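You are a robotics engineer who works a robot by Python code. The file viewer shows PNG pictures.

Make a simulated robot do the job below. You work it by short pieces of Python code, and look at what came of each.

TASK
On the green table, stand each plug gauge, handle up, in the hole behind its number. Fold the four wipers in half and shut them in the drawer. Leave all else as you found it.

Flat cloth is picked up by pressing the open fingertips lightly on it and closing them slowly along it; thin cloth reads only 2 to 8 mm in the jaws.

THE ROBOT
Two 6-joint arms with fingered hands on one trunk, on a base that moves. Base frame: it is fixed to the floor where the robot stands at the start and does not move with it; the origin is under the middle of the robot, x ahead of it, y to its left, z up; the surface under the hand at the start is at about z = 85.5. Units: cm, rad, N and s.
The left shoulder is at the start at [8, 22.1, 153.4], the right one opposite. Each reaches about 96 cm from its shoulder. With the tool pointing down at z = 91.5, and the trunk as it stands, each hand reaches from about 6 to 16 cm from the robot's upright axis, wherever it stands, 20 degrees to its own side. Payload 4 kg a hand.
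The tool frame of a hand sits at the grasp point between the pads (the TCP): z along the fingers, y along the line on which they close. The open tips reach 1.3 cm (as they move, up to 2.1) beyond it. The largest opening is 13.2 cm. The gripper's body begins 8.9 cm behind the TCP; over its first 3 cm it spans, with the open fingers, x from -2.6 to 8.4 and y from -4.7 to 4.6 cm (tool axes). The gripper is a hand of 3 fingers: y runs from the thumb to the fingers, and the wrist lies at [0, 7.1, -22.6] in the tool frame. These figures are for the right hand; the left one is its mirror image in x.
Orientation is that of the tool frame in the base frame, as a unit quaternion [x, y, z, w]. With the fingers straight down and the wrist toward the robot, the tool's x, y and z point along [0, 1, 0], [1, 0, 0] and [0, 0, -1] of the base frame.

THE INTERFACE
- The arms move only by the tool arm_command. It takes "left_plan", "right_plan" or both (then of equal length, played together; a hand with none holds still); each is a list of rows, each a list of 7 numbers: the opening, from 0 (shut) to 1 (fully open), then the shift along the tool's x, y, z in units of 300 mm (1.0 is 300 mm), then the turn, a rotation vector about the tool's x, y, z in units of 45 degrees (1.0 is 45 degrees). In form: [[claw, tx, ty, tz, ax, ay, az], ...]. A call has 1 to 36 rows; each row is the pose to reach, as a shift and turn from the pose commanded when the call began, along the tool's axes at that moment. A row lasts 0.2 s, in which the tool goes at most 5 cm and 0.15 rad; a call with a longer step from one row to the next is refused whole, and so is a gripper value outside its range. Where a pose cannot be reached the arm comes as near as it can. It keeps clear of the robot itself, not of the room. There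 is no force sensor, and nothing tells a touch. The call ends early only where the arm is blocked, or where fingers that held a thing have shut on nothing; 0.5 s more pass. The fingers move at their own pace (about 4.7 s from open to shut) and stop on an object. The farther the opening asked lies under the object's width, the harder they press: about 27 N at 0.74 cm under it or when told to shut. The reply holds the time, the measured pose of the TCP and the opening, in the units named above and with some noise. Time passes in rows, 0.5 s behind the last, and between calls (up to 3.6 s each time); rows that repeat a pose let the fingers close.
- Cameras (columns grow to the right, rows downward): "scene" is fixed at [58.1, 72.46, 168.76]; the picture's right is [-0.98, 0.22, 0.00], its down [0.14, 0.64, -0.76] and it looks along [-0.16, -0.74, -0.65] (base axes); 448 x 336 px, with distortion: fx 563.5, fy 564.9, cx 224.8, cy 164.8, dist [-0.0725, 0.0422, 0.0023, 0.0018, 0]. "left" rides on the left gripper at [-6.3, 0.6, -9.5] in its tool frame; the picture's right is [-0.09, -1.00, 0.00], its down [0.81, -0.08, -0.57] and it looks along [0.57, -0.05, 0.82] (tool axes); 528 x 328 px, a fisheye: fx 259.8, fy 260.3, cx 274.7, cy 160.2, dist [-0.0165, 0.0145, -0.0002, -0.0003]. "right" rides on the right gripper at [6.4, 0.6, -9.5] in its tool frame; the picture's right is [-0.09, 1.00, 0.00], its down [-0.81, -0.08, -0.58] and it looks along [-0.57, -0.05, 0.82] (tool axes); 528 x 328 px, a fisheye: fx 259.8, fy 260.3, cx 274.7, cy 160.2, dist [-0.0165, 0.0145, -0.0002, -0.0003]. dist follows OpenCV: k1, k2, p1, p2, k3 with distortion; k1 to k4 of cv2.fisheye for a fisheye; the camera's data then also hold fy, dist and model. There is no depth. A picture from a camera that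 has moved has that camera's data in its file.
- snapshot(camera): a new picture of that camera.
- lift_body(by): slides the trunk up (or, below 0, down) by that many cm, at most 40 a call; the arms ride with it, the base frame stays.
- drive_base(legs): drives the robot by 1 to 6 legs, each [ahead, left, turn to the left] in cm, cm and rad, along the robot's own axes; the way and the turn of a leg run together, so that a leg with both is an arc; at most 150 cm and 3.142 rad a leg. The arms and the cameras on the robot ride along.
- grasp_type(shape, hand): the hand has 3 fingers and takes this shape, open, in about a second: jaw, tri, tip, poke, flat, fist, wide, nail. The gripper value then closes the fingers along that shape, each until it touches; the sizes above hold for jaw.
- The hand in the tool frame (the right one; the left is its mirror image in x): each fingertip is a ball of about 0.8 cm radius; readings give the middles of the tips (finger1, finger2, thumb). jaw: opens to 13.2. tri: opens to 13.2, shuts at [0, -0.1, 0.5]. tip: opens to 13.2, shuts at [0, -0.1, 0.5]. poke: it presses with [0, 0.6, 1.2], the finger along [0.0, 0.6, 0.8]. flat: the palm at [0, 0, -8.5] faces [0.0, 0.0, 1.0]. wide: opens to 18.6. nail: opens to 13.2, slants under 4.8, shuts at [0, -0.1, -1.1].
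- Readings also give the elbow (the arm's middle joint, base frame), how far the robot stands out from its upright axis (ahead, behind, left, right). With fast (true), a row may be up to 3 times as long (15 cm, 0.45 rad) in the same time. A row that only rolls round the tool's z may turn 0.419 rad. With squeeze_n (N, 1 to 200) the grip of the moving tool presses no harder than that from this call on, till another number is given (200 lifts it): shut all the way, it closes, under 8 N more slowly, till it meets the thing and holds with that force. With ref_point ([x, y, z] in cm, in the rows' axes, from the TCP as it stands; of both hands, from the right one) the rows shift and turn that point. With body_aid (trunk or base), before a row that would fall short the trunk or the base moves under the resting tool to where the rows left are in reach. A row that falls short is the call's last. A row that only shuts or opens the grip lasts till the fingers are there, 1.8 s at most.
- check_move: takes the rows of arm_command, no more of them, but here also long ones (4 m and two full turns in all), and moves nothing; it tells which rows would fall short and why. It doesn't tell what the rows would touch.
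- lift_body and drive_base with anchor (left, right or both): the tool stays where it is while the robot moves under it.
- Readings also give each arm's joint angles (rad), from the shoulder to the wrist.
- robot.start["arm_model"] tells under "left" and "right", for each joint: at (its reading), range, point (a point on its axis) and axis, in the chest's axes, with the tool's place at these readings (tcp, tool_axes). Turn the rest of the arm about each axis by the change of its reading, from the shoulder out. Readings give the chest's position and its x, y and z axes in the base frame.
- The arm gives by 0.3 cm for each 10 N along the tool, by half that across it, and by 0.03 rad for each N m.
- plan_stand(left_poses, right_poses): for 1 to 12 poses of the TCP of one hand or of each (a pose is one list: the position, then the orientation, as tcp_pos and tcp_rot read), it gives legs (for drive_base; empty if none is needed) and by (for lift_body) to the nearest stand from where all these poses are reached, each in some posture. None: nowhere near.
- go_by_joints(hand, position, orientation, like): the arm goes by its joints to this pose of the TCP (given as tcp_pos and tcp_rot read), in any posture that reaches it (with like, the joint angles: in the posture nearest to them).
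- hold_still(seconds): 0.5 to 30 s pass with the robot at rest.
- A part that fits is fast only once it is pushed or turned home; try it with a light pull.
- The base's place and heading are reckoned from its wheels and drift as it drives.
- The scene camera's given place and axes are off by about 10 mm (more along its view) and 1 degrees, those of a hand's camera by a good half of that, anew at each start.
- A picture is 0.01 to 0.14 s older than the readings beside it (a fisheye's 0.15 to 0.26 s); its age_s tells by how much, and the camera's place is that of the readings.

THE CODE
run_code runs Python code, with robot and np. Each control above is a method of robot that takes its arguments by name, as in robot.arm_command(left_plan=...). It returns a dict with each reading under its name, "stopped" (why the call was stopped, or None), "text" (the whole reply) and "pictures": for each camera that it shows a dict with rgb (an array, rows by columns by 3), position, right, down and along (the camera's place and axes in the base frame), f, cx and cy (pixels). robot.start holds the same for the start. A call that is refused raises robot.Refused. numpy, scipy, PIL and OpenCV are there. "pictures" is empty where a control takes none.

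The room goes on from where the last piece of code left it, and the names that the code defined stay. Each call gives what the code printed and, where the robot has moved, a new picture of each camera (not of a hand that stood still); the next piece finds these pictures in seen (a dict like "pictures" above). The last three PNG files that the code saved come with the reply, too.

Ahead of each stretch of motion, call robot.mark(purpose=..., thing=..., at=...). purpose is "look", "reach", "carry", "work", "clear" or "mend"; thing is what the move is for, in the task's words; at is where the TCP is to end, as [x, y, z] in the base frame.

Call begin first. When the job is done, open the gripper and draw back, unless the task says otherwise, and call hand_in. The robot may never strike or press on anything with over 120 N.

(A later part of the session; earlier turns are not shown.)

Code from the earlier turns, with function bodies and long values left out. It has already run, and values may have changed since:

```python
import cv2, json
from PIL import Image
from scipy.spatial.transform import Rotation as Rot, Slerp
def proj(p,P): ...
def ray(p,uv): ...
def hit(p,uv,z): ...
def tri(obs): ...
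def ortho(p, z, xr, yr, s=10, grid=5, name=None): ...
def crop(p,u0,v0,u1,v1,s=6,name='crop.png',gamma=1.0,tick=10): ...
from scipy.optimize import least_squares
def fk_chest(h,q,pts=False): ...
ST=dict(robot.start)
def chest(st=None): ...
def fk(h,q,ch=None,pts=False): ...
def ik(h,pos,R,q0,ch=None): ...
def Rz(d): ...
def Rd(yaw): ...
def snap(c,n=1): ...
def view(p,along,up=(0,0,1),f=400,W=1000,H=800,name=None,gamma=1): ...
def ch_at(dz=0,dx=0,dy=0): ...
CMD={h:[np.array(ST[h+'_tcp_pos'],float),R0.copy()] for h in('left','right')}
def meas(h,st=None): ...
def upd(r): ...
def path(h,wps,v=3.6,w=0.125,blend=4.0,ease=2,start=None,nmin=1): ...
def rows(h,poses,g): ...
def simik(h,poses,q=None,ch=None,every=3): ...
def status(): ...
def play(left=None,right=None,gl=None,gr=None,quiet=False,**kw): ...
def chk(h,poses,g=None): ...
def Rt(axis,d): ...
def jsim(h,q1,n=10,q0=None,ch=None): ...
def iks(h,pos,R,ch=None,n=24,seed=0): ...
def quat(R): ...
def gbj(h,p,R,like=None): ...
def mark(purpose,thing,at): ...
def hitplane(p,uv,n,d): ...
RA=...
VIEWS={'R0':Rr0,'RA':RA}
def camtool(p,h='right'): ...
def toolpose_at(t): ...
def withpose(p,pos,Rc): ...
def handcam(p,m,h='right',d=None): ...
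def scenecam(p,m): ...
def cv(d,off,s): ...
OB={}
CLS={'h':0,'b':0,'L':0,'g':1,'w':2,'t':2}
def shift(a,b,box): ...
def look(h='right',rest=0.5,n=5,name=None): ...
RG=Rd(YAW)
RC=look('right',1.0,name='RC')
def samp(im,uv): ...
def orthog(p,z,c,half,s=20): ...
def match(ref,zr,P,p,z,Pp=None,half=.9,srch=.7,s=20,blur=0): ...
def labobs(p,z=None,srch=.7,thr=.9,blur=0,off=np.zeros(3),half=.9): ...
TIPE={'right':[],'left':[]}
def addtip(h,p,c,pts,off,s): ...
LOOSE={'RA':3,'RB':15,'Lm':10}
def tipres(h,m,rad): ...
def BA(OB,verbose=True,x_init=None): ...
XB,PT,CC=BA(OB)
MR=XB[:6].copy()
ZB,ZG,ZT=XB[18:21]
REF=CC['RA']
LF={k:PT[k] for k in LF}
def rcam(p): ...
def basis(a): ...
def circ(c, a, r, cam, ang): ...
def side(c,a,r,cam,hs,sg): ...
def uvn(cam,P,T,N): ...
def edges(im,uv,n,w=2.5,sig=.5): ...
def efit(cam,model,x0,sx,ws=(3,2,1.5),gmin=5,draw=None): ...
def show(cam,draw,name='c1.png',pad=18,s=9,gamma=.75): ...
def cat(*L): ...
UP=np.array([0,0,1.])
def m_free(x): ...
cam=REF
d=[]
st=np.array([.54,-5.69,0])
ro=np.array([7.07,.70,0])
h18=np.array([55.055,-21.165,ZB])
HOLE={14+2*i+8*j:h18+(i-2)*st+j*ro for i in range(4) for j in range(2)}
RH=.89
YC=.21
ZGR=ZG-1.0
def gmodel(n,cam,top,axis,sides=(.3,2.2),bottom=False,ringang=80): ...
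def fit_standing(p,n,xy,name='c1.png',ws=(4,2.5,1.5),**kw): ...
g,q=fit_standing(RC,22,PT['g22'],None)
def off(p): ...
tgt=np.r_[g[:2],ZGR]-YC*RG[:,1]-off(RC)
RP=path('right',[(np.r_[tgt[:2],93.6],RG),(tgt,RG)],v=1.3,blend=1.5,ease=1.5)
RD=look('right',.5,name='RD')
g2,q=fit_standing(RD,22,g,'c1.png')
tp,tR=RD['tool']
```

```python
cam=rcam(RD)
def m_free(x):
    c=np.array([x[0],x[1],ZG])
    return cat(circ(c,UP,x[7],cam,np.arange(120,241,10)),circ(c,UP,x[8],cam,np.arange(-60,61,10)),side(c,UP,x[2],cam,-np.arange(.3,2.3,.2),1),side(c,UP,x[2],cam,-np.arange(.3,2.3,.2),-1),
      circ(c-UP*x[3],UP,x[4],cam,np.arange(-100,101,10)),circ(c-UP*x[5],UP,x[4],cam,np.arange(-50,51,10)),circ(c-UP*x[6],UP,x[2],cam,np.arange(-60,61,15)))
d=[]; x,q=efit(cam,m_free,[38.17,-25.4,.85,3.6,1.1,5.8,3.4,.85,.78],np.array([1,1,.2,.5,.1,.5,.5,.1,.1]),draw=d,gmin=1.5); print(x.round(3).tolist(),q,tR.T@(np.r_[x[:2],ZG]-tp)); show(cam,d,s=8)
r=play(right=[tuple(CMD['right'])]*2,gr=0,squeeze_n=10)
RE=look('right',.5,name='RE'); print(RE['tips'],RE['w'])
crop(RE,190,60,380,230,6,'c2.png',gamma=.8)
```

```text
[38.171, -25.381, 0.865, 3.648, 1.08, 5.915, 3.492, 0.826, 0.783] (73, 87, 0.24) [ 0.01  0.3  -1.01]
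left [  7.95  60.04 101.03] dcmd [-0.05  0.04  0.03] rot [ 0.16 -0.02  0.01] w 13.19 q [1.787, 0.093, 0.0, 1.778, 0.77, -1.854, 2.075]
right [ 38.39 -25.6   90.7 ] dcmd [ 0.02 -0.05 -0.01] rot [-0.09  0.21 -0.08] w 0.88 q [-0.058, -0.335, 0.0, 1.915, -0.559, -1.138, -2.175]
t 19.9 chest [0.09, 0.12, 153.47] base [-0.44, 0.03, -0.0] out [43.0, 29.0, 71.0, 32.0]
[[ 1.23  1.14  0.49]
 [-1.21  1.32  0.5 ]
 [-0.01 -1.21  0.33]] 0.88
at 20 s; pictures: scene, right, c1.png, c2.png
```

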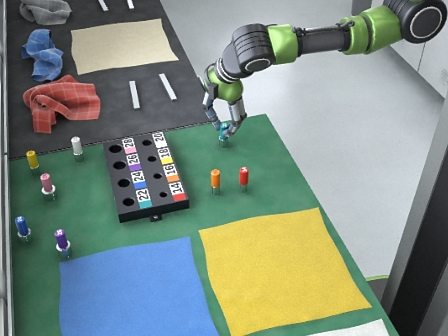

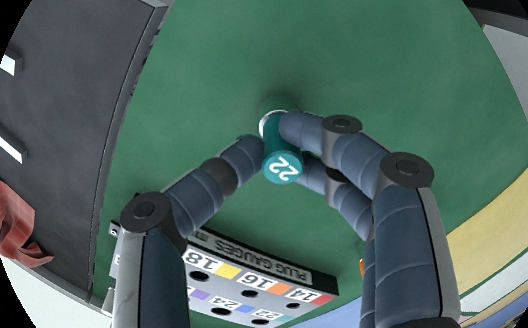

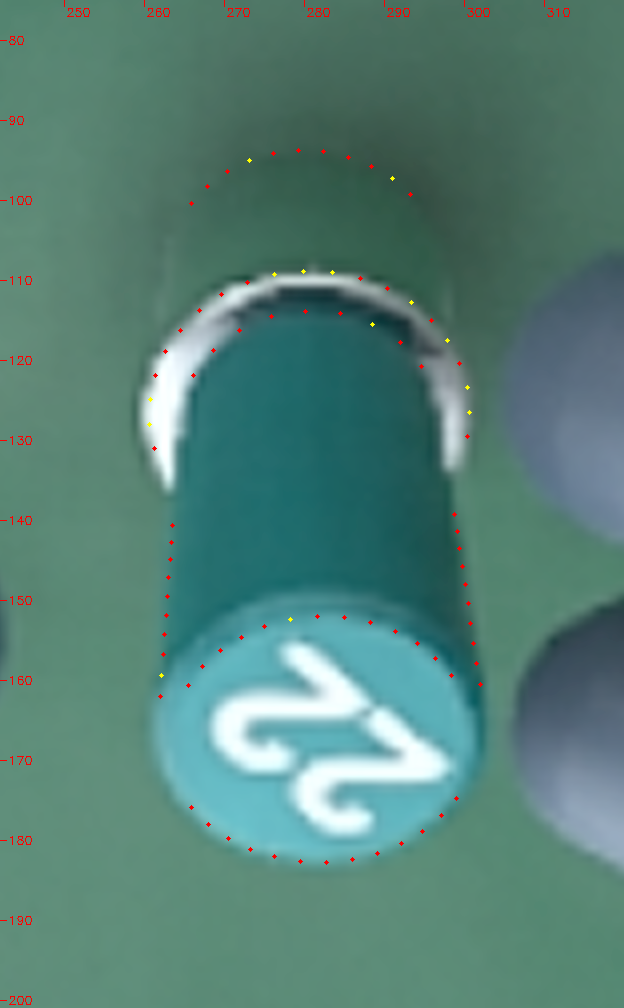

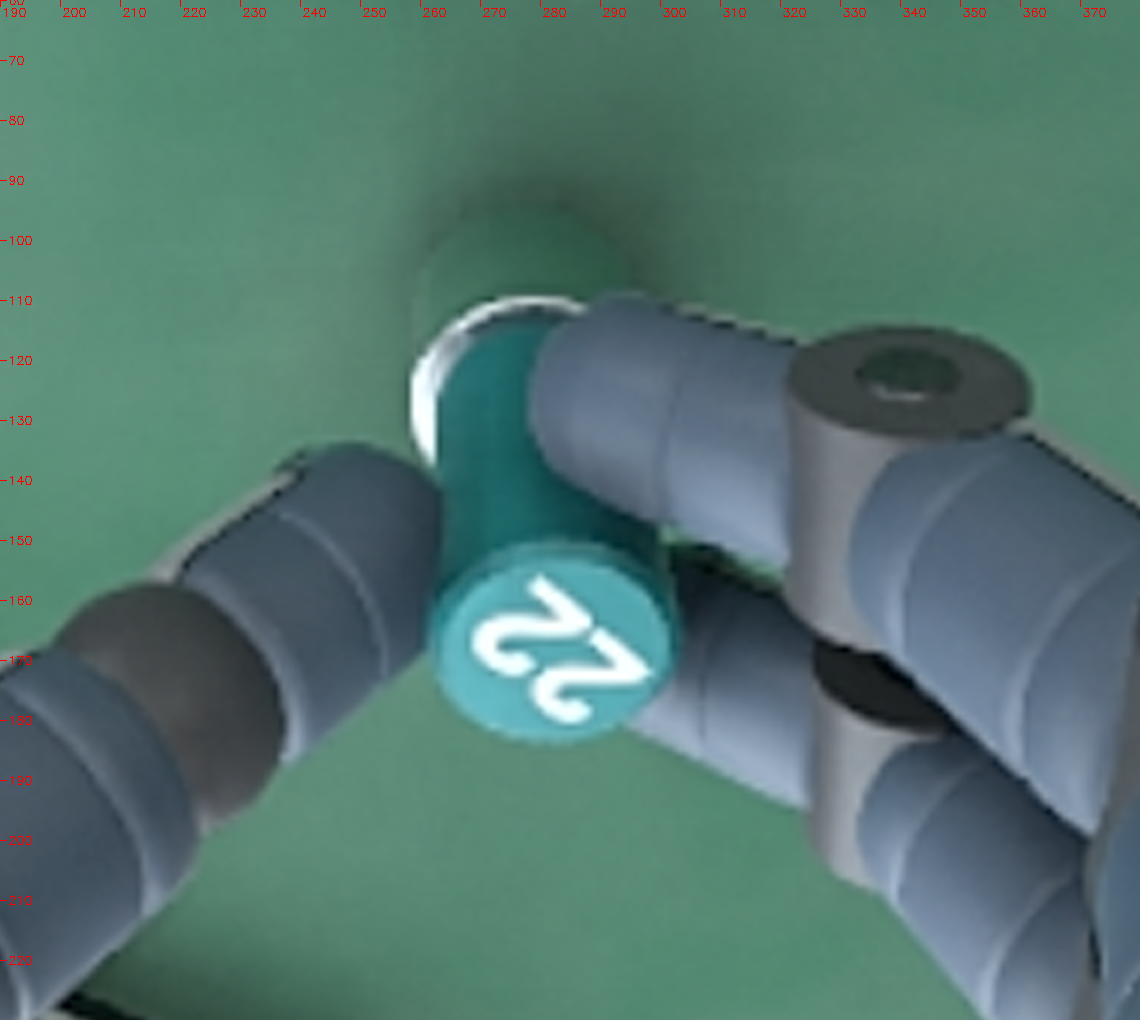

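```python
RH=.865; GL=5.86
def hmodel(n,cam,top,axis,bottom=True):
    rp=n/20
    sg=np.sign(np.cross(axis,cam['position']-top)@cam['right'])  # + angles toward picture right if sg>0
    A=lambda a,b,s=10: np.arange(a,b+1,s)*sg
    L=[circ(top,axis,.826,cam,A(-240,-130)),circ(top,axis,.783,cam,A(-60,60)),side(top,axis,RH,cam,-np.arange(2.5,3.21,.14),-sg)]
    if n>=20: L.append(circ(top-axis*3.63,axis,rp-.01,cam,A(-80,0,7)))
    else: L.append(circ(top-axis*3.47,axis,RH,cam,A(-70,0,7)))
    if bottom: L.append(circ(top-axis*(GL-.1),axis,rp,cam,A(-70,40,7)))
    return cat(*L)
def fit_held(p,n,z0,x0=(0,.27,0,0),name='c1.png',bottom=True,ws=(4,2.5,1.5),zs=.02):
    """pose of the held gauge in the tool frame: top (x,y,z0), tilt"""
    q=dict(p); q['tool']=(np.zeros(3),np.eye(3)); cam=rcam(q); d=[]
    def pose(x):
        a=np.array([x[2],x[3],-1.]); return np.array([x[0],x[1],x[4]]),a/np.linalg.norm(a)
    x,qq=efit(cam,lambda x:hmodel(n,cam,*pose(x),bottom),np.r_[x0,z0],np.array([1,1,.2,.2,zs]),ws=ws,draw=d,gmin=3)
    if name: show(cam,d,name,s=7,pad=22)
    return (*pose(x),qq)
ZTOP=-1.02
print(fit_held(RD,22,ZTOP,bottom=False,name=None)); top,ax,q=fit_held(RE,22,ZTOP,bottom=False,name=None); print(top,ax*57.3,q)
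def hover(n,top,ax,gap=.7,R=None):
    R=RG if R is None else R
    return HOLE[n]+[0,0,gap]-R@(top-ax*GL)
ph=hover(22,top,ax); p0=CMD['right'][0]
mark('carry','plug gauge 22',hover(22,top,ax,-1.7))
RP=path('right',[(np.r_[p0[:2],96],RG),(np.r_[ph[:2],96.5],RG),(ph,RG)],v=3.0,blend=3,ease=2); simik('right',RP,every=8)
play(right=RP)
RF=look('right',.5,name='RF'); print(fit_held(RF,22,ZTOP))
crop(RF,190,40,380,210,6,'c2.png',gamma=.7)
```

```text
(array([ 0.01,  0.3 , -1.01]), array([ 0.01,  0.01, -1.  ]), (40, 43, 0.22))
[-0.03  0.31 -1.03] [ -0.36   1.83 -57.27] (41, 43, 0.18)
0 [ 38.4 -25.5  91.5] [-0.05 -0.33  0.    1.93 -0.55 -1.15 -2.19] err 0.0 elb [ -1. -22. 117.] wr [ 33. -21. 114.]
8 [ 53.5 -14.7  96.3] [-0.29  0.12  0.    1.62 -0.61 -1.4  -2.06] err 0.0 elb [ 16. -20. 117.] wr [ 49. -10. 119.]
13 [61.1 -9.2 93.9] [-0.35  0.38  0.    1.19 -0.65 -1.3  -1.91] err 0.0 elb [ 24. -16. 120.] wr [ 56.  -4. 116.]
left [  7.98  60.05 101.01] dcmd [-0.02  0.05  0.01] rot [ 0.16 -0.02  0.01] w 13.19 q [1.789, 0.093, 0.0, 1.778, 0.77, -1.854, 2.075]
right [61.22 -9.14 93.89] dcmd [ 0.08  0.03 -0.03] rot [-0.19  0.17 -0.08] w 0.88 q [-0.356, 0.37, 0.0, 1.213, -0.649, -1.312, -1.918]
t 23.8 chest [0.22, 0.18, 153.47] base [-0.44, 0.03, -0.0] out [66.0, 29.0, 71.0, 31.0]
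(array([-0.03,  0.32, -1.02]), array([-0.01,  0.04, -1.  ]), (54, 59, 0.17))
at 24 s; pictures: scene, right, c1.png, c2.png
```

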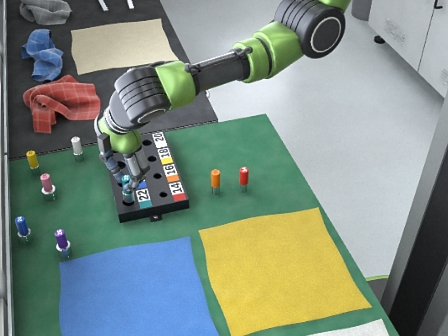

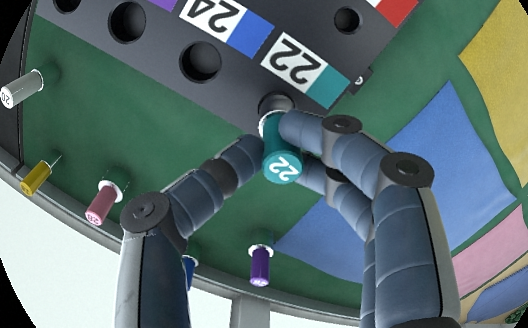

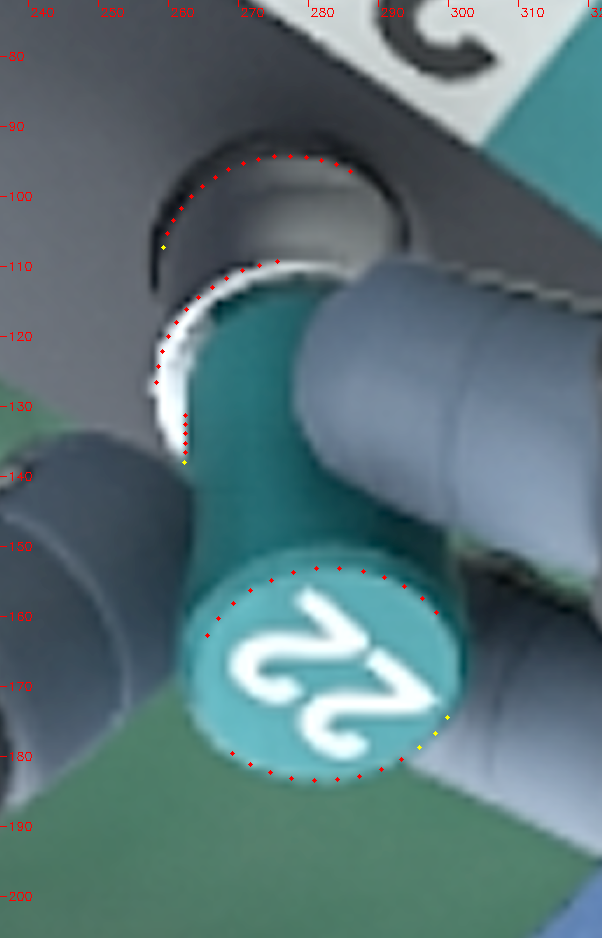

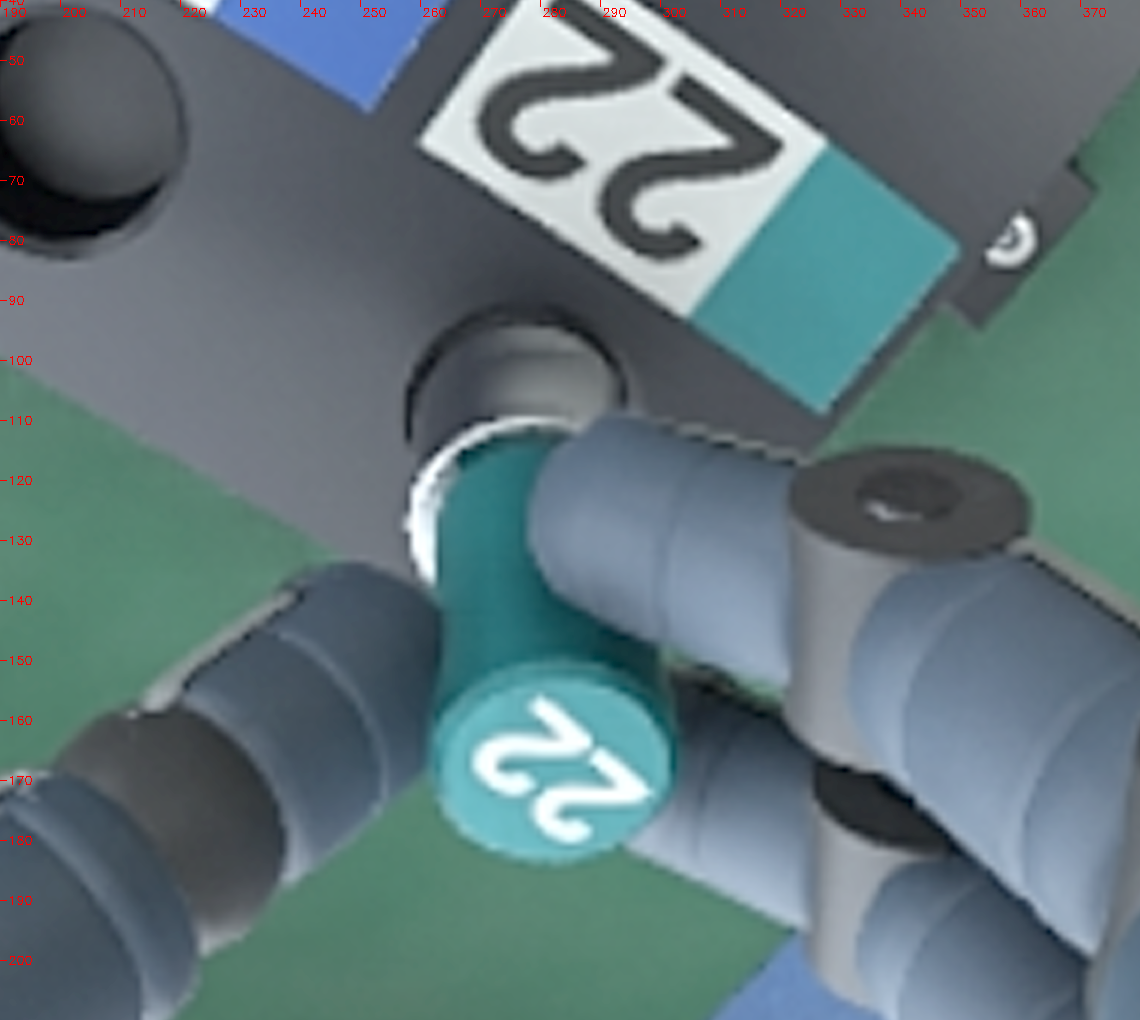

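```python
def locate(p,off0=np.zeros(3),srch=.6,verbose=True):
    cam=rcam(p); o=labobs(cam,srch=srch,thr=.85,off=off0,half=.8)
    P=np.array([LF[k] for k in o]); uv=np.array(list(o.values())); c=P.mean(0)
    def mv(x,P): return (P-c)@Rz(x[3]).T+c+x[:3]
    r=least_squares(lambda x:np.r_[((proj(cam,mv(x,P))-uv)/.25).ravel(),(x[2]-off0[2])/.1,x[3]/.3],np.r_[off0,0],loss='soft_l1')
    if verbose: print('labels',len(o),'offset',r.x,'rms',np.sqrt(((proj(cam,mv(r.x,P))-uv)**2).mean()).round(2))
    return lambda Q: mv(r.x,np.atleast_2d(Q))[0]
def rimfit(p,n,c,angs,r0=None,sr=.02,draw=None):
    cam=rcam(p); r0=n/20+.15 if r0 is None else r0
    x,q=efit(cam,lambda x:circ(np.array([x[0],x[1],c[2]]),UP,x[2],cam,angs),[c[0],c[1],r0],np.array([.3,.3,sr]),ws=(1.5,1.0),gmin=2,draw=draw)
    return x-np.r_[c[:2],n/20],q
T=locate(RF); d=[]
for n,a in((24,np.arange(0,360,8)),(26,np.arange(0,360,8)),(14,np.arange(0,360,8)),(22,np.arange(-80,70,6))):
    print(n,T(HOLE[n]),rimfit(RF,n,T(HOLE[n]),a,sr=.1 if n!=22 else .02,draw=d))
show(rcam(RF),d,s=5,pad=8,gamma=.6)
top,ax,q=fit_held(RF,22,ZTOP,name=None); tp,tR=RF['tool']; print('bottom',tp+tR@(top-ax*GL),'axis',(tR@ax)*57.3)
```

```text
labels 2 offset [0.22 0.05 0.02 0.06] rms 0.1
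24 [ 61.81 -14.72  88.42] (array([-0.  ,  0.06,  0.18]), (44, 45, 0.1))
26 [ 62.36 -20.41  88.42] (array([0.01, 0.06, 0.17]), (39, 45, 0.12))
14 [54.19 -9.74 88.42] (array([0.02, 0.01, 0.07]), (32, 45, 0.3))
22 [61.26 -9.03 88.42] (array([-0.08, -0.03,  0.06]), (24, 25, 0.28))
bottom [61.11 -9.1  89.04] axis [-0.92  1.97 57.26]
at 24 s; pictures: c1.png
```

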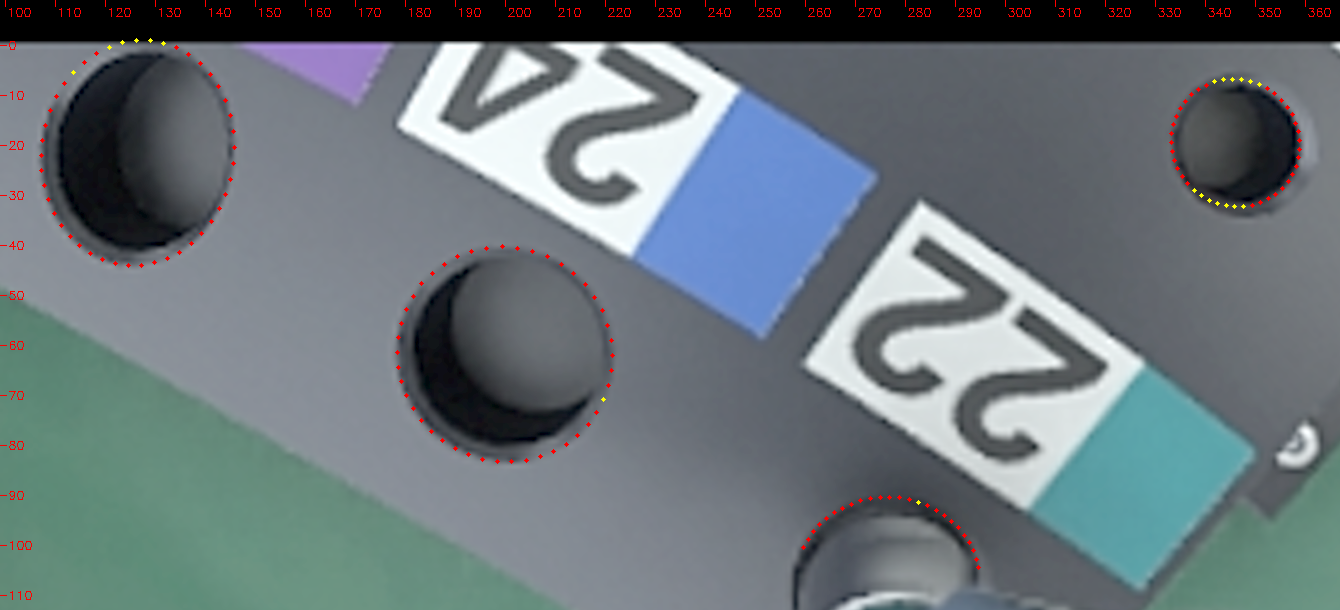

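```python
NS=(14,16,18,20,22,24,26,28)
BP=dict(pitch=5.715,row=7.105,la=-1.72,lb=-4.2,lw=2.68,lo=0.,ro=.175,ri=.025,rd=.15)
B0=np.array([*np.mean([HOLE[n] for n in NS],0)[:2],ZB,np.degrees(np.arctan2(.7,7.07))])
def holepos(B,n,bp=None):
    bp=bp or BP; i=((n-14)//2)%4; j=(n-14)//8
    return B[:3]+Rz(B[3])@np.array([(j-.5)*bp['row'],-(i-1.5)*bp['pitch'],0])
def seg(a,b,nrm,k):
    t=np.linspace(.1,.9,k)[:,None]; return a+(b-a)*t,np.tile((b-a)/np.linalg.norm(b-a),(k,1)),np.tile(nrm,(k,1))
def bmodel(B,cam,ns,bp=None,skip=()):
    bp=bp or BP; R=Rz(B[3]); ex,ey=R[:,0],R[:,1]; L=[]
    for n in ns:
        c=holepos(B,n,bp); C=lambda a,b:c+ex*a+ey*(b+bp['lo']); la,lb,lw=bp['la'],bp['lb'],bp['lw']
        L+=[seg(C(la,-lw),C(la,lw),ex,12),seg(C(lb,-lw),C(lb,lw),-ex,12),seg(C(la,lw),C(lb,lw),ey,6),seg(C(la,-lw),C(lb,-lw),-ey,6)]
        if n not in skip: L+=[circ(c-UP*bp['rd'],UP,n/20+bp['ri'],cam,np.arange(110,251,14))]
    return cat(*L)
def masked(cam,f,x0,fingers=True):
    uv=proj(cam,f(np.array(x0,float))[0]); H,W=cam['rgb'].shape[:2]
    ok=(uv[:,0]>5)&(uv[:,0]<W-6)&(uv[:,1]>5)&(uv[:,1]<H-6)
    if fingers: ok&=~((uv[:,1]>104)&(uv[:,0]>255)&(uv[:,0]<470))&~((uv[:,1]>128)&(uv[:,0]>95)&(uv[:,0]<470))
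    return lambda x: tuple(a[ok] for a in f(x))
keys=['pitch','row','la','lb','lw','lo','ri']
cam=REF; d=[]
f=lambda x: bmodel(np.r_[x[:2],ZB,x[2]],cam,NS,{**BP,**dict(zip(keys,x[3:]))})
x0=np.r_[B0[[0,1,3]],[BP[k] for k in keys]]
x,q=efit(cam,masked(cam,f,x0,False),x0,np.array([1,1,1,.1,.1,.5,.5,.5,.5,.1]),ws=(3,1.5,1),draw=d); print(x.round(3).tolist(),q); show(cam,d,'c1.png',s=5,pad=6)
BP.update(dict(zip(keys,x[3:]))); B0=np.r_[x[:2],ZB,x[2]]
cam=rcam(RF); d=[]; keys=['la','lb','lw','lo','ri']
f=lambda x: cat(bmodel(x[:4],cam,NS,{**BP,**dict(zip(keys,x[4:]))},skip=(22,)),*[circ(holepos(x[:4],n),UP,n/20+.175,cam,np.arange(0,360,10)) for n in(24,26)])
x0=np.r_[B0+[.22,.1,0,0],[BP[k] for k in keys]]
x,q=efit(cam,masked(cam,f,x0),x0,np.array([1,1,1,1,.5,.5,.5,.5,.1]),ws=(2,1.2,1),draw=d); print((x[:4]-B0).round(3).tolist(),x[4:].round(3).tolist(),q,holepos(x[:4],22)); show(cam,d,'c2.png',s=3.5,pad=6); xF=x
```

```text
[58.342, -17.999, 5.573, 5.762, 6.943, -1.791, -4.196, 2.598, 0.085, 0.095] (326, 376, 0.2)
[0.3, 0.143, -0.014, 0.018] [-1.872, -4.271, 2.595, -0.004, 0.029] (163, 170, 0.16) [61.26 -8.92 88.38]
at 24 s; pictures: c1.png, c2.png
```

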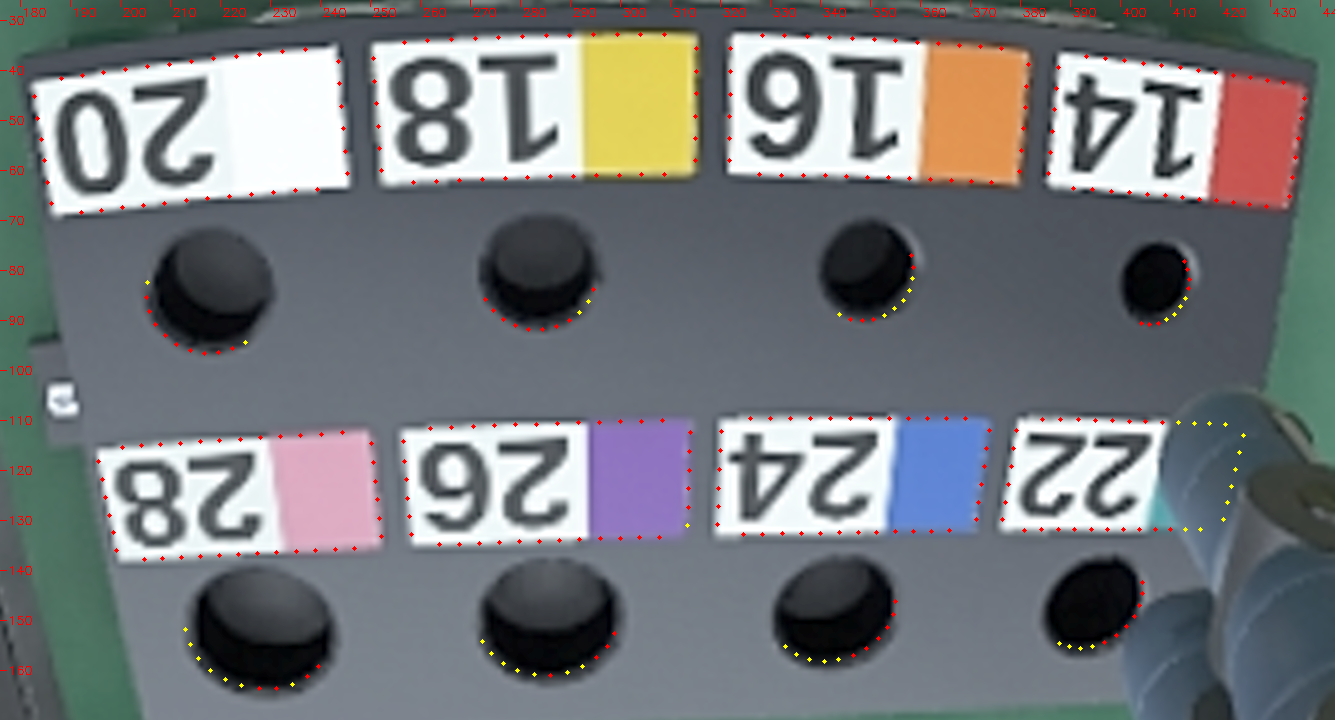

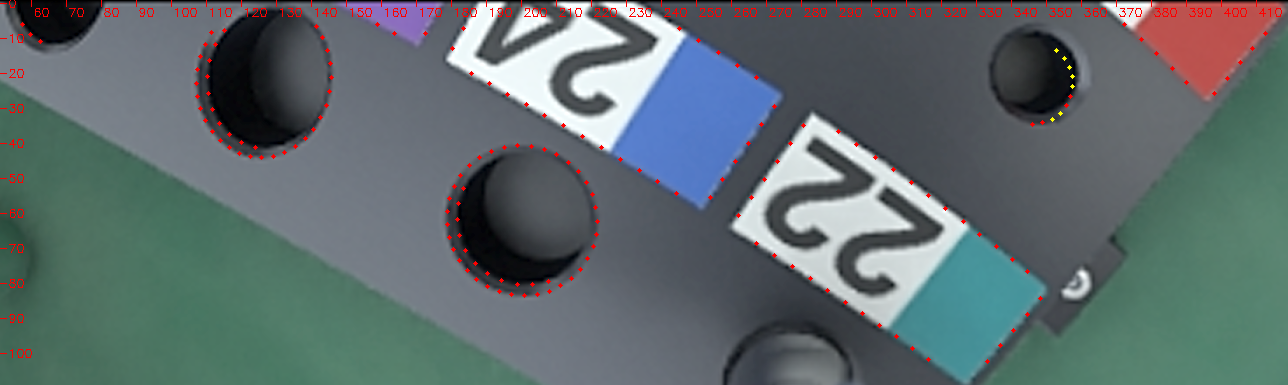

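```python
BP.update(la=-1.872,lb=-4.271,lw=2.595,lo=0.,ri=.029); B0=B0+np.r_[Rz(B0[3])@[.078,.085,0],0]
def locate(p,B_init=None,name=None,ws=(4,2,1.2),fingers=True):
    cam=rcam(p); d=[]; x0=np.array(BL if B_init is None else B_init)
    f=lambda x: bmodel(x,cam,NS,skip=NS)
    x,q=efit(cam,masked(cam,f,x0,fingers),x0,np.array([1,1,.15,.5]),ws=ws,draw=d)
    if name: show(cam,d,name,s=3,pad=6)
    return x,q
def holefit(p,B,n,c0=None,full=True,draw=None,near=(-85,70)):
    cam=rcam(p); c0=holepos(B,n)+Rz(B[3])@np.r_[HO[n],0] if c0 is None else c0
    def m(x):
        c=np.r_[x,B[2]]
        if full: return cat(circ(c,UP,n/20+.175,cam,np.arange(0,360,8)),circ(c-UP*.15,UP,n/20+.029,cam,np.arange(90,271,6)))
        return circ(c-UP*.15,UP,n/20+.029,cam,np.arange(near[0],near[1],5))
    x,q=efit(cam,m,c0[:2],np.array([.3,.3]),ws=(1.2,.9,.8) if full else (1.5,1.2,1),gmin=2,draw=draw)
    return (Rz(B[3]).T@(np.r_[x,B[2]]-holepos(B,n)))[:2],q
HO={n:np.array([-.16,-.12+.02*(n-14)]) if n<22 else np.zeros(2) for n in NS}
BL=B0+[.22,.06,0,0]; BL,q=locate(RF); print(BL,q); d=[]
for n in(14,24,26): print(n,holefit(RF,BL,n,draw=d))
print(22,holefit(RF,BL,22,full=False,draw=d)); show(rcam(RF),d,s=5,pad=8,gamma=.6)
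BA_,q=locate(RA,B0,fingers=False); print(BA_,q); d=[]
for n in NS: print(n,holefit(RA,BA_,n,draw=d))
show(rcam(RA),d,'c2.png',s=6,pad=8,gamma=.6)
```

```text
[ 58.64 -17.86  88.39   5.61] (72, 72, 0.1)
14 (array([-0.2 , -0.02]), (75, 76, 0.16))
24 (array([-0.  , -0.01]), (76, 76, 0.15))
26 (array([-0.01,  0.02]), (70, 76, 0.11))
22 (array([0.13, 0.06]), (29, 31, 0.22))
[ 58.41 -17.91  88.46   5.59] (277, 288, 0.2)
14 (array([-0.22, -0.03]), (57, 76, 0.22))
16 (array([-0.21, -0.01]), (54, 76, 0.28))
18 (array([-0.19, -0.01]), (48, 76, 0.29))
20 (array([-0.2 ,  0.01]), (58, 76, 0.17))
22 (array([-0.01, -0.02]), (57, 76, 0.25))
24 (array([-0.01, -0.03]), (53, 76, 0.24))
26 (array([-0.02, -0.03]), (58, 76, 0.25))
28 (array([-0.03, -0.  ]), (60, 76, 0.25))
at 24 s; pictures: c1.png, c2.png
```

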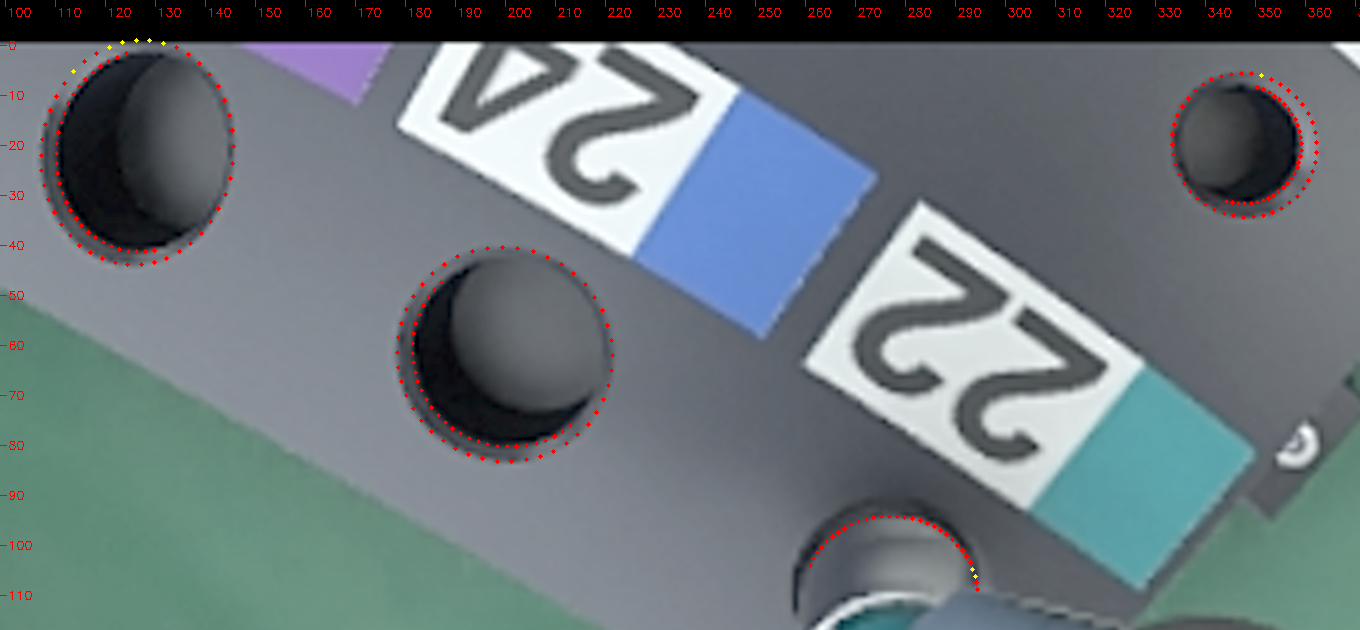

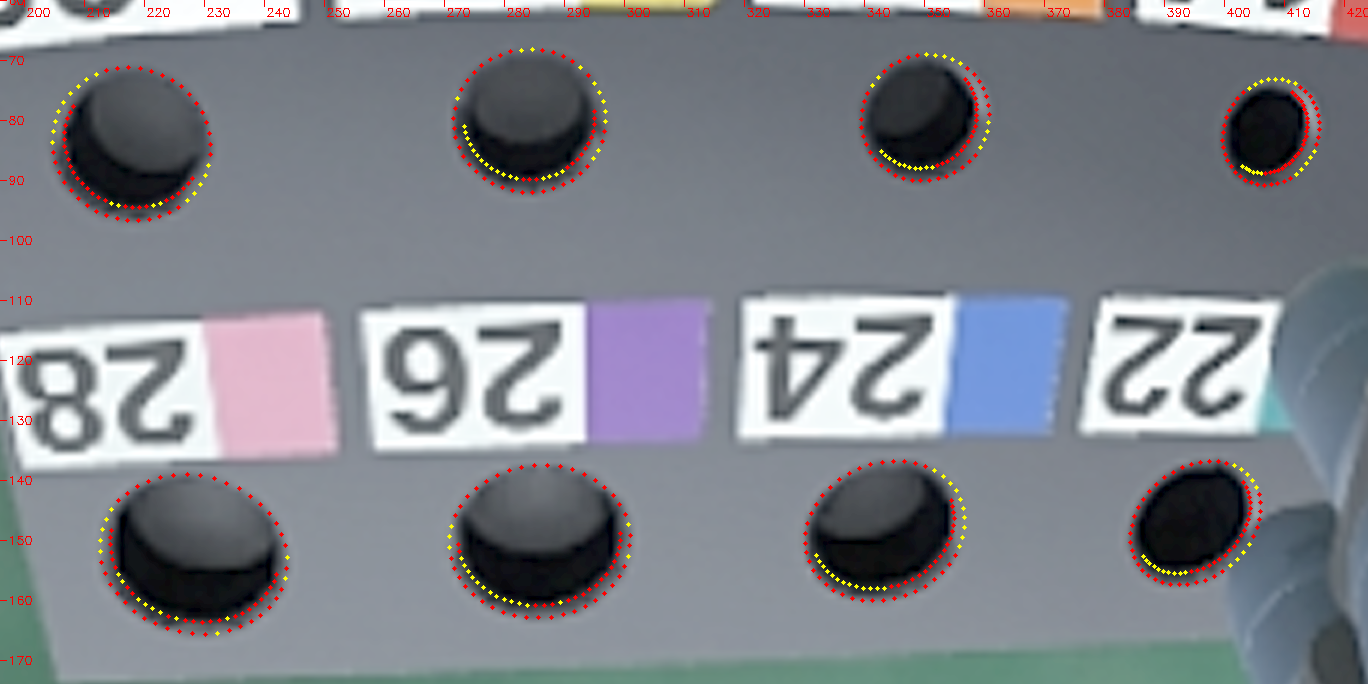

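```python
HO={n:np.array([-.2,-.01]) if n<22 else np.array([-.01,-.01]) for n in NS}
def hole(B,n): return holepos(B,n)+Rz(B[3])@np.r_[HO[n],0]
def align(a,b):
    v=np.cross(a,b); return Rot.from_rotvec(v/max(np.linalg.norm(v),1e-9)*np.arctan2(np.linalg.norm(v),a@b)).as_matrix()
def insert_rows(p,n,top,ax,B,depth=1.75):
    tp,tR=p['tool']; cp,cR=p['cmd']; bot=top-ax*GL; H=hole(B,n)
    dR=align(tR@ax,UP); b0=tp+tR@bot; print('bottom-hole',(b0-H).round(2),'tilt',((tR@ax)[:2]*57.3).round(1))
    def pose(gap,s=1):
        R_=Rot.from_rotvec(Rot.from_matrix(dR).as_rotvec()*s).as_matrix()
        b=np.r_[b0[:2]+(H[:2]-b0[:2])*s,H[2]+gap]; return (cp+(b-R_@tR@bot)-tp, R_@cR)
    g0=b0[2]-H[2]
    return [pose(g0-.1,.55),pose(.4,1),pose(.25)]+[pose(g) for g in(.05,-.2,-.5,-.85,-1.2,-1.5,-depth+.08,-depth)]
top,ax,q=fit_held(RF,22,ZTOP,name=None)
play(right=insert_rows(RF,22,top,ax,BL))
RGv=look('right',.5,name='RG'); t2,a2,q=fit_held(RGv,22,ZTOP,x0=np.r_[top[:2],ax[:2]],bottom=False,name=None,zs=.3); print(top,ax*57.3,'->',t2,a2*57.3,q)
B2,q=locate(RGv); tp,tR=RGv['tool']; print(B2,q,'bottom-hole',tp+tR@(t2-a2*GL)-hole(B2,22))
crop(RGv,190,40,380,210,6,'c2.png',gamma=.7)
```

```text
bottom-hole [-0.13 -0.17  0.65] tilt [-0.9  2. ]
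left [  8.    60.06 101.01] dcmd [0.   0.06 0.01] rot [ 0.16 -0.02  0.01] w 13.19 q [1.789, 0.093, 0.0, 1.778, 0.77, -1.854, 2.075]
right [61.42 -9.14 91.51] dcmd [ 0.07  0.02 -0.  ] rot [-0.11 -0.03 -0.08] w 0.83 q [-0.337, 0.386, 0.0, 1.127, -0.62, -1.244, -1.89]
t 26.7 chest [0.24, 0.18, 153.48] base [-0.44, 0.03, -0.0] out [66.0, 29.0, 71.0, 31.0]
[-0.03  0.32 -1.02] [ -0.48   2.03 -57.26] -> [-0.02  0.29 -1.04] [ -0.42   1.68 -57.27] (42, 43, 0.2)
[ 58.68 -17.84  88.36   5.63] (64, 64, 0.12) bottom-hole [-0.04  0.02 -1.68]
at 27 s; pictures: scene, right, c2.png
```

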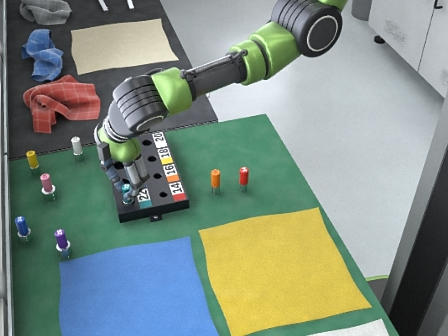

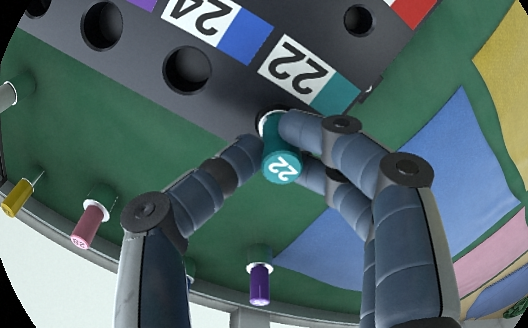

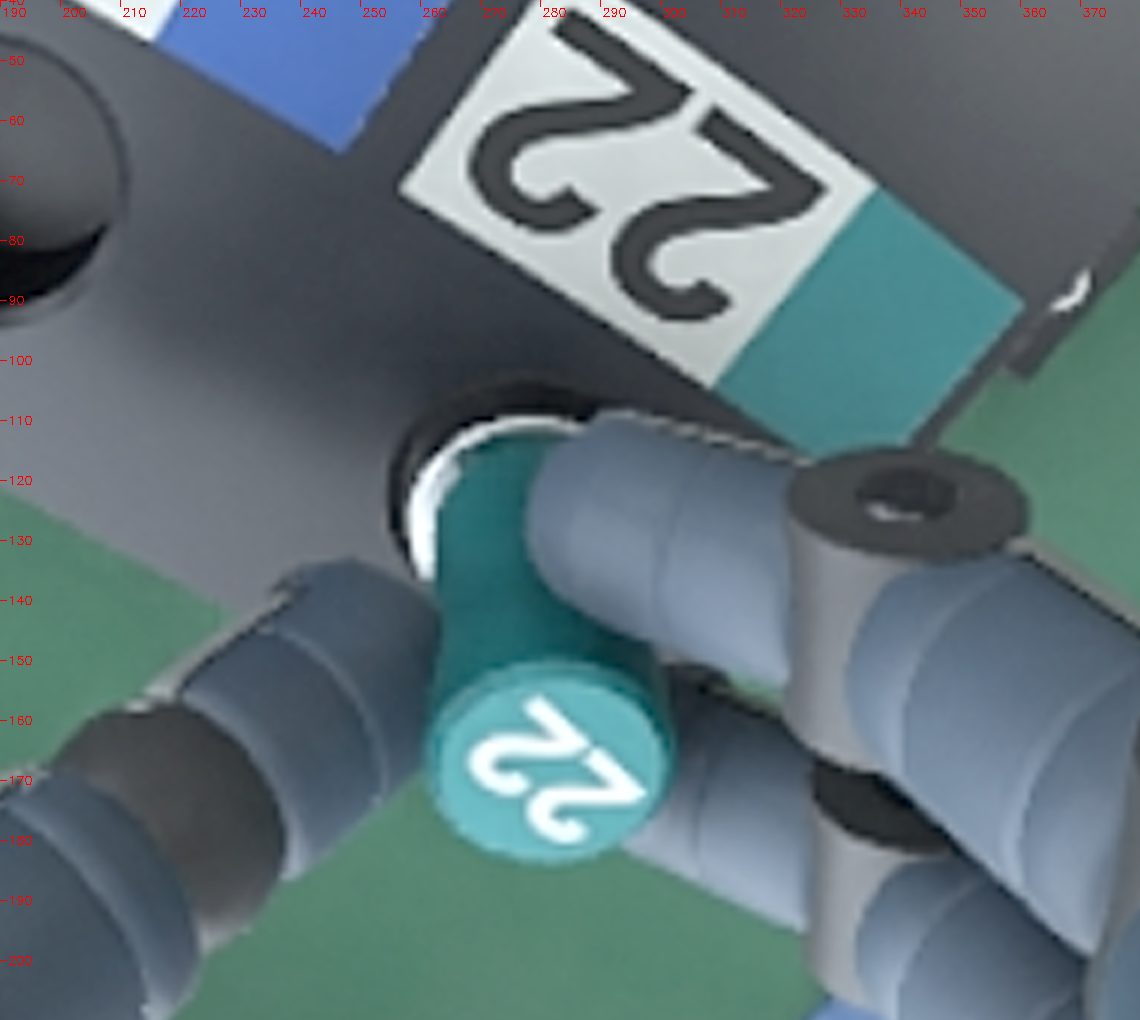

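```python
BL=B2.copy(); WO=3.2/13.2; YC=.27
def release(n):
    cp,cR=CMD['right']; mark('clear',f'plug gauge {n}',cp+[0,0,4.3])
    play(right=[(cp.copy(),cR.copy())],gr=WO,quiet=True)
    p=look('right',0); cam=rcam(p); B,q=locate(p); H=hole(B,n); d=[]
    def m(x):
        c=np.array([x[0],x[1],x[2]]); return cat(circ(c,UP,.826,cam,np.arange(120,241,10)),circ(c,UP,.783,cam,np.arange(-60,61,10)))
    x,q=efit(cam,m,H+[0,0,GL-1.8],np.array([.03,.03,1]),draw=d,gmin=2)
    print(f'gauge {n} released: top over block {x[2]-B[2]:.2f}, depth {GL-(x[2]-B[2]):.2f}',q,'w',p['w']); return p
def approach(n,xy,R,z=95.3,lift=True,via=()):
    cp,cR=CMD['right']; tg=np.r_[xy[:2],z]-YC*R[:,1]
    mark('reach',f'plug gauge {n}',np.r_[tg[:2],ZGR])
    w=([(np.r_[cp[:2],96.6],cR)] if lift else [])+list(via)+[(tg,R)]
    RP=path('right',w,v=3.0,w=.11,blend=2.0,ease=2); r=play(right=RP,gr=WO,quiet=True)
    p=look('right',.5,name=f'Ra{n}'); g,q=fit_standing(p,n,xy,'c1.png',ws=(6,3,1.5)); print('gauge',n,g,q,'moved',(g-np.r_[xy[:2],ZG]).round(2)); return p,g
def gmodel(n,cam,top,axis,**kw):
    rp=n/20
    L=[circ(top,axis,.826,cam,np.arange(120,241,10)),circ(top,axis,.783,cam,np.arange(-60,61,10)),side(top,axis,RH,cam,-np.arange(.3,2.2,.2),1),side(top,axis,RH,cam,-np.arange(.3,2.2,.2),-1)]
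    if n>=20: L.append(circ(top-axis*3.63,axis,rp-.01,cam,np.arange(-80,81,10)))
    else: L.append(circ(top-axis*3.47,axis,RH,cam,np.arange(-70,71,10)))
    return cat(*L)
pr=release(22); crop(pr,190,40,380,210,5,'c2.png',gamma=.7)
RG=Rd(143)
pa14,g14=approach(14,PT['g14'],RG)
```

```text
gauge 22 released: top over block 4.11, depth 1.75 (13, 26, 0.33) w 3.19
gauge 14 [37.21 -9.94 91.74] (50, 61, 0.33) moved [0.05 0.21 0.  ]
at 33 s; pictures: scene, right, c2.png, c1.png
```

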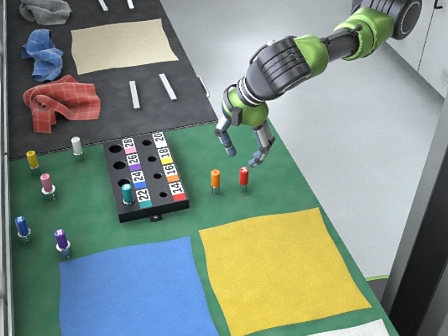

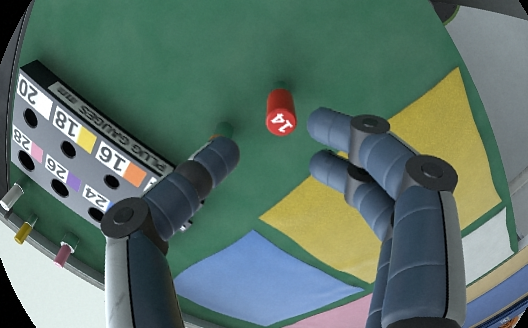

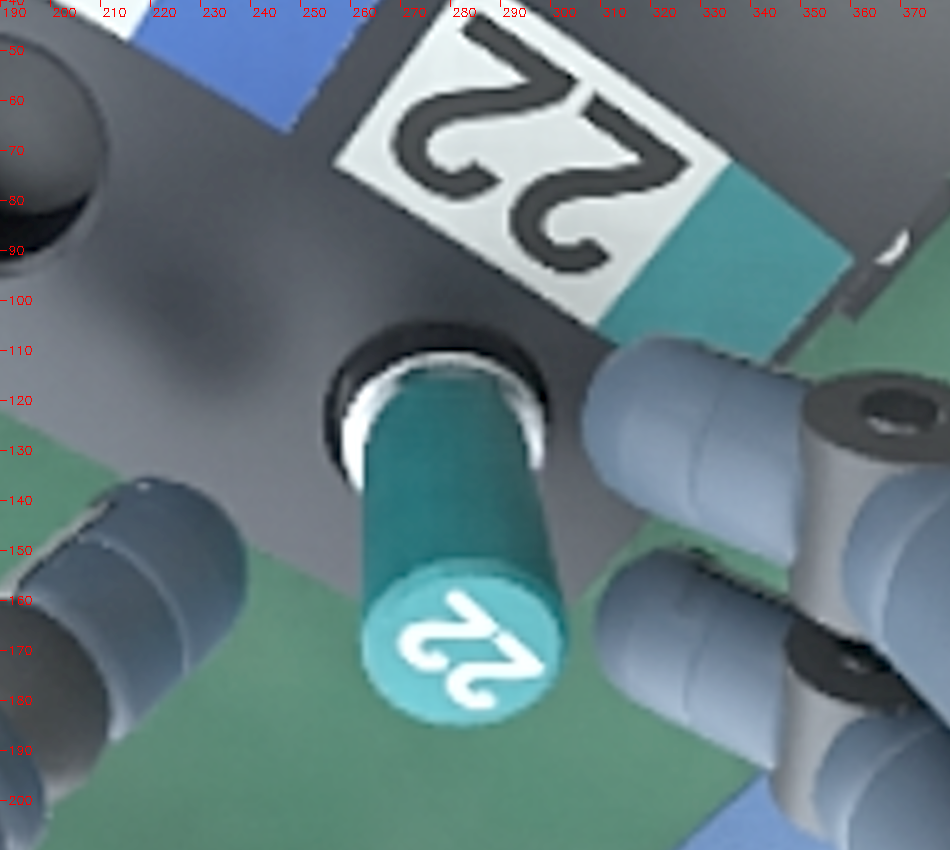

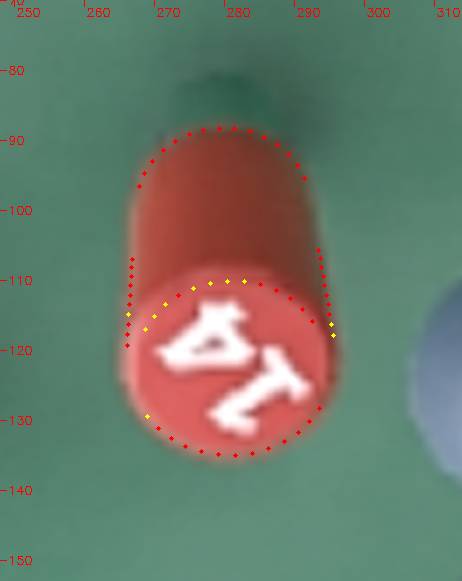

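```python
def pick(n,p,g,R=None):
    R=CMD['right'][1] if R is None else R
    tgt=np.r_[g[:2],ZGR]-YC*R[:,1]-off(p)
    RP=path('right',[(np.r_[tgt[:2],93.6],R),(tgt,R)],v=1.3,blend=1.5,ease=1.5)
    r=play(right=RP+[RP[-1]],gr=[WO]*len(RP)+[0],quiet=True,squeeze_n=10)
    pc=look('right',.5 if ST['right_width']>1.0 else 0,name=f'Rc{n}'); tp,tR=pc['tool']
    z0=(tR.T@(np.r_[g[:2],ZG]-tp))[2]
    top,ax,q=fit_held(pc,n,z0,bottom=False,name=None); print('held',n,'w',pc['w'],top,(ax[:2]*57.3).round(1),q)
    return top,ax,q
def carry(n,top,ax,R,zc=99.2,gap=.7):
    cp,cR=CMD['right']; R=align(R@ax,UP)@R; H=hole(BL,n)
    ph=H+[0,0,gap]-R@(top-ax*GL)-np.array([.06,.02,0])
    mark('carry',f'plug gauge {n}',ph-[0,0,gap+1.75])
    RP=path('right',[(np.r_[cp[:2],zc],cR),(np.r_[ph[:2],zc],R),(ph,R)],v=3.0,w=.11,blend=2.5,ease=2)
    play(right=RP,quiet=True)
    p=look('right',.5,name=f'Rh{n}'); t2,a2,q=fit_held(p,n,top[2],x0=np.r_[top[:2],ax[:2]],name='c1.png',bottom=False)
    t3,a3,q3=fit_held(p,n,top[2],x0=np.r_[t2[:2],a2[:2]],name='c1.png',ws=(1.5,1.))
    B,qb=locate(p); tp,tR=p['tool']
    print('hover',n,'w',p['w'],t2,(a2[:2]*57.3).round(1),q,'with bottom',t3,(a3[:2]*57.3).round(1),q3,'B',B,qb,'bottom-hole',(tp+tR@(t3-a3*GL)-hole(B,n)).round(2))
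    return p,t3,a3,B
top,ax,q=pick(14,pa14,g14)
if q[0]>25 and .6<ST['right_width']<1.4: hv=carry(14,top,ax,RG,zc=98.6)
```

```text
held 14 w 0.88 [ 0.13  0.27 -1.02] [1.3 1.4] (32, 42, 0.25)
hover 14 w 0.92 [ 0.21  0.23 -1.02] [1.8 0.1] (25, 42, 0.2) with bottom [ 0.2   0.23 -1.02] [1.7 0.1] (26, 58, 0.21) B [ 58.63 -17.81  88.38   5.64] (151, 151, 0.12) bottom-hole [-0.1  -0.03  0.73]
at 39 s; pictures: scene, right, c1.png
```

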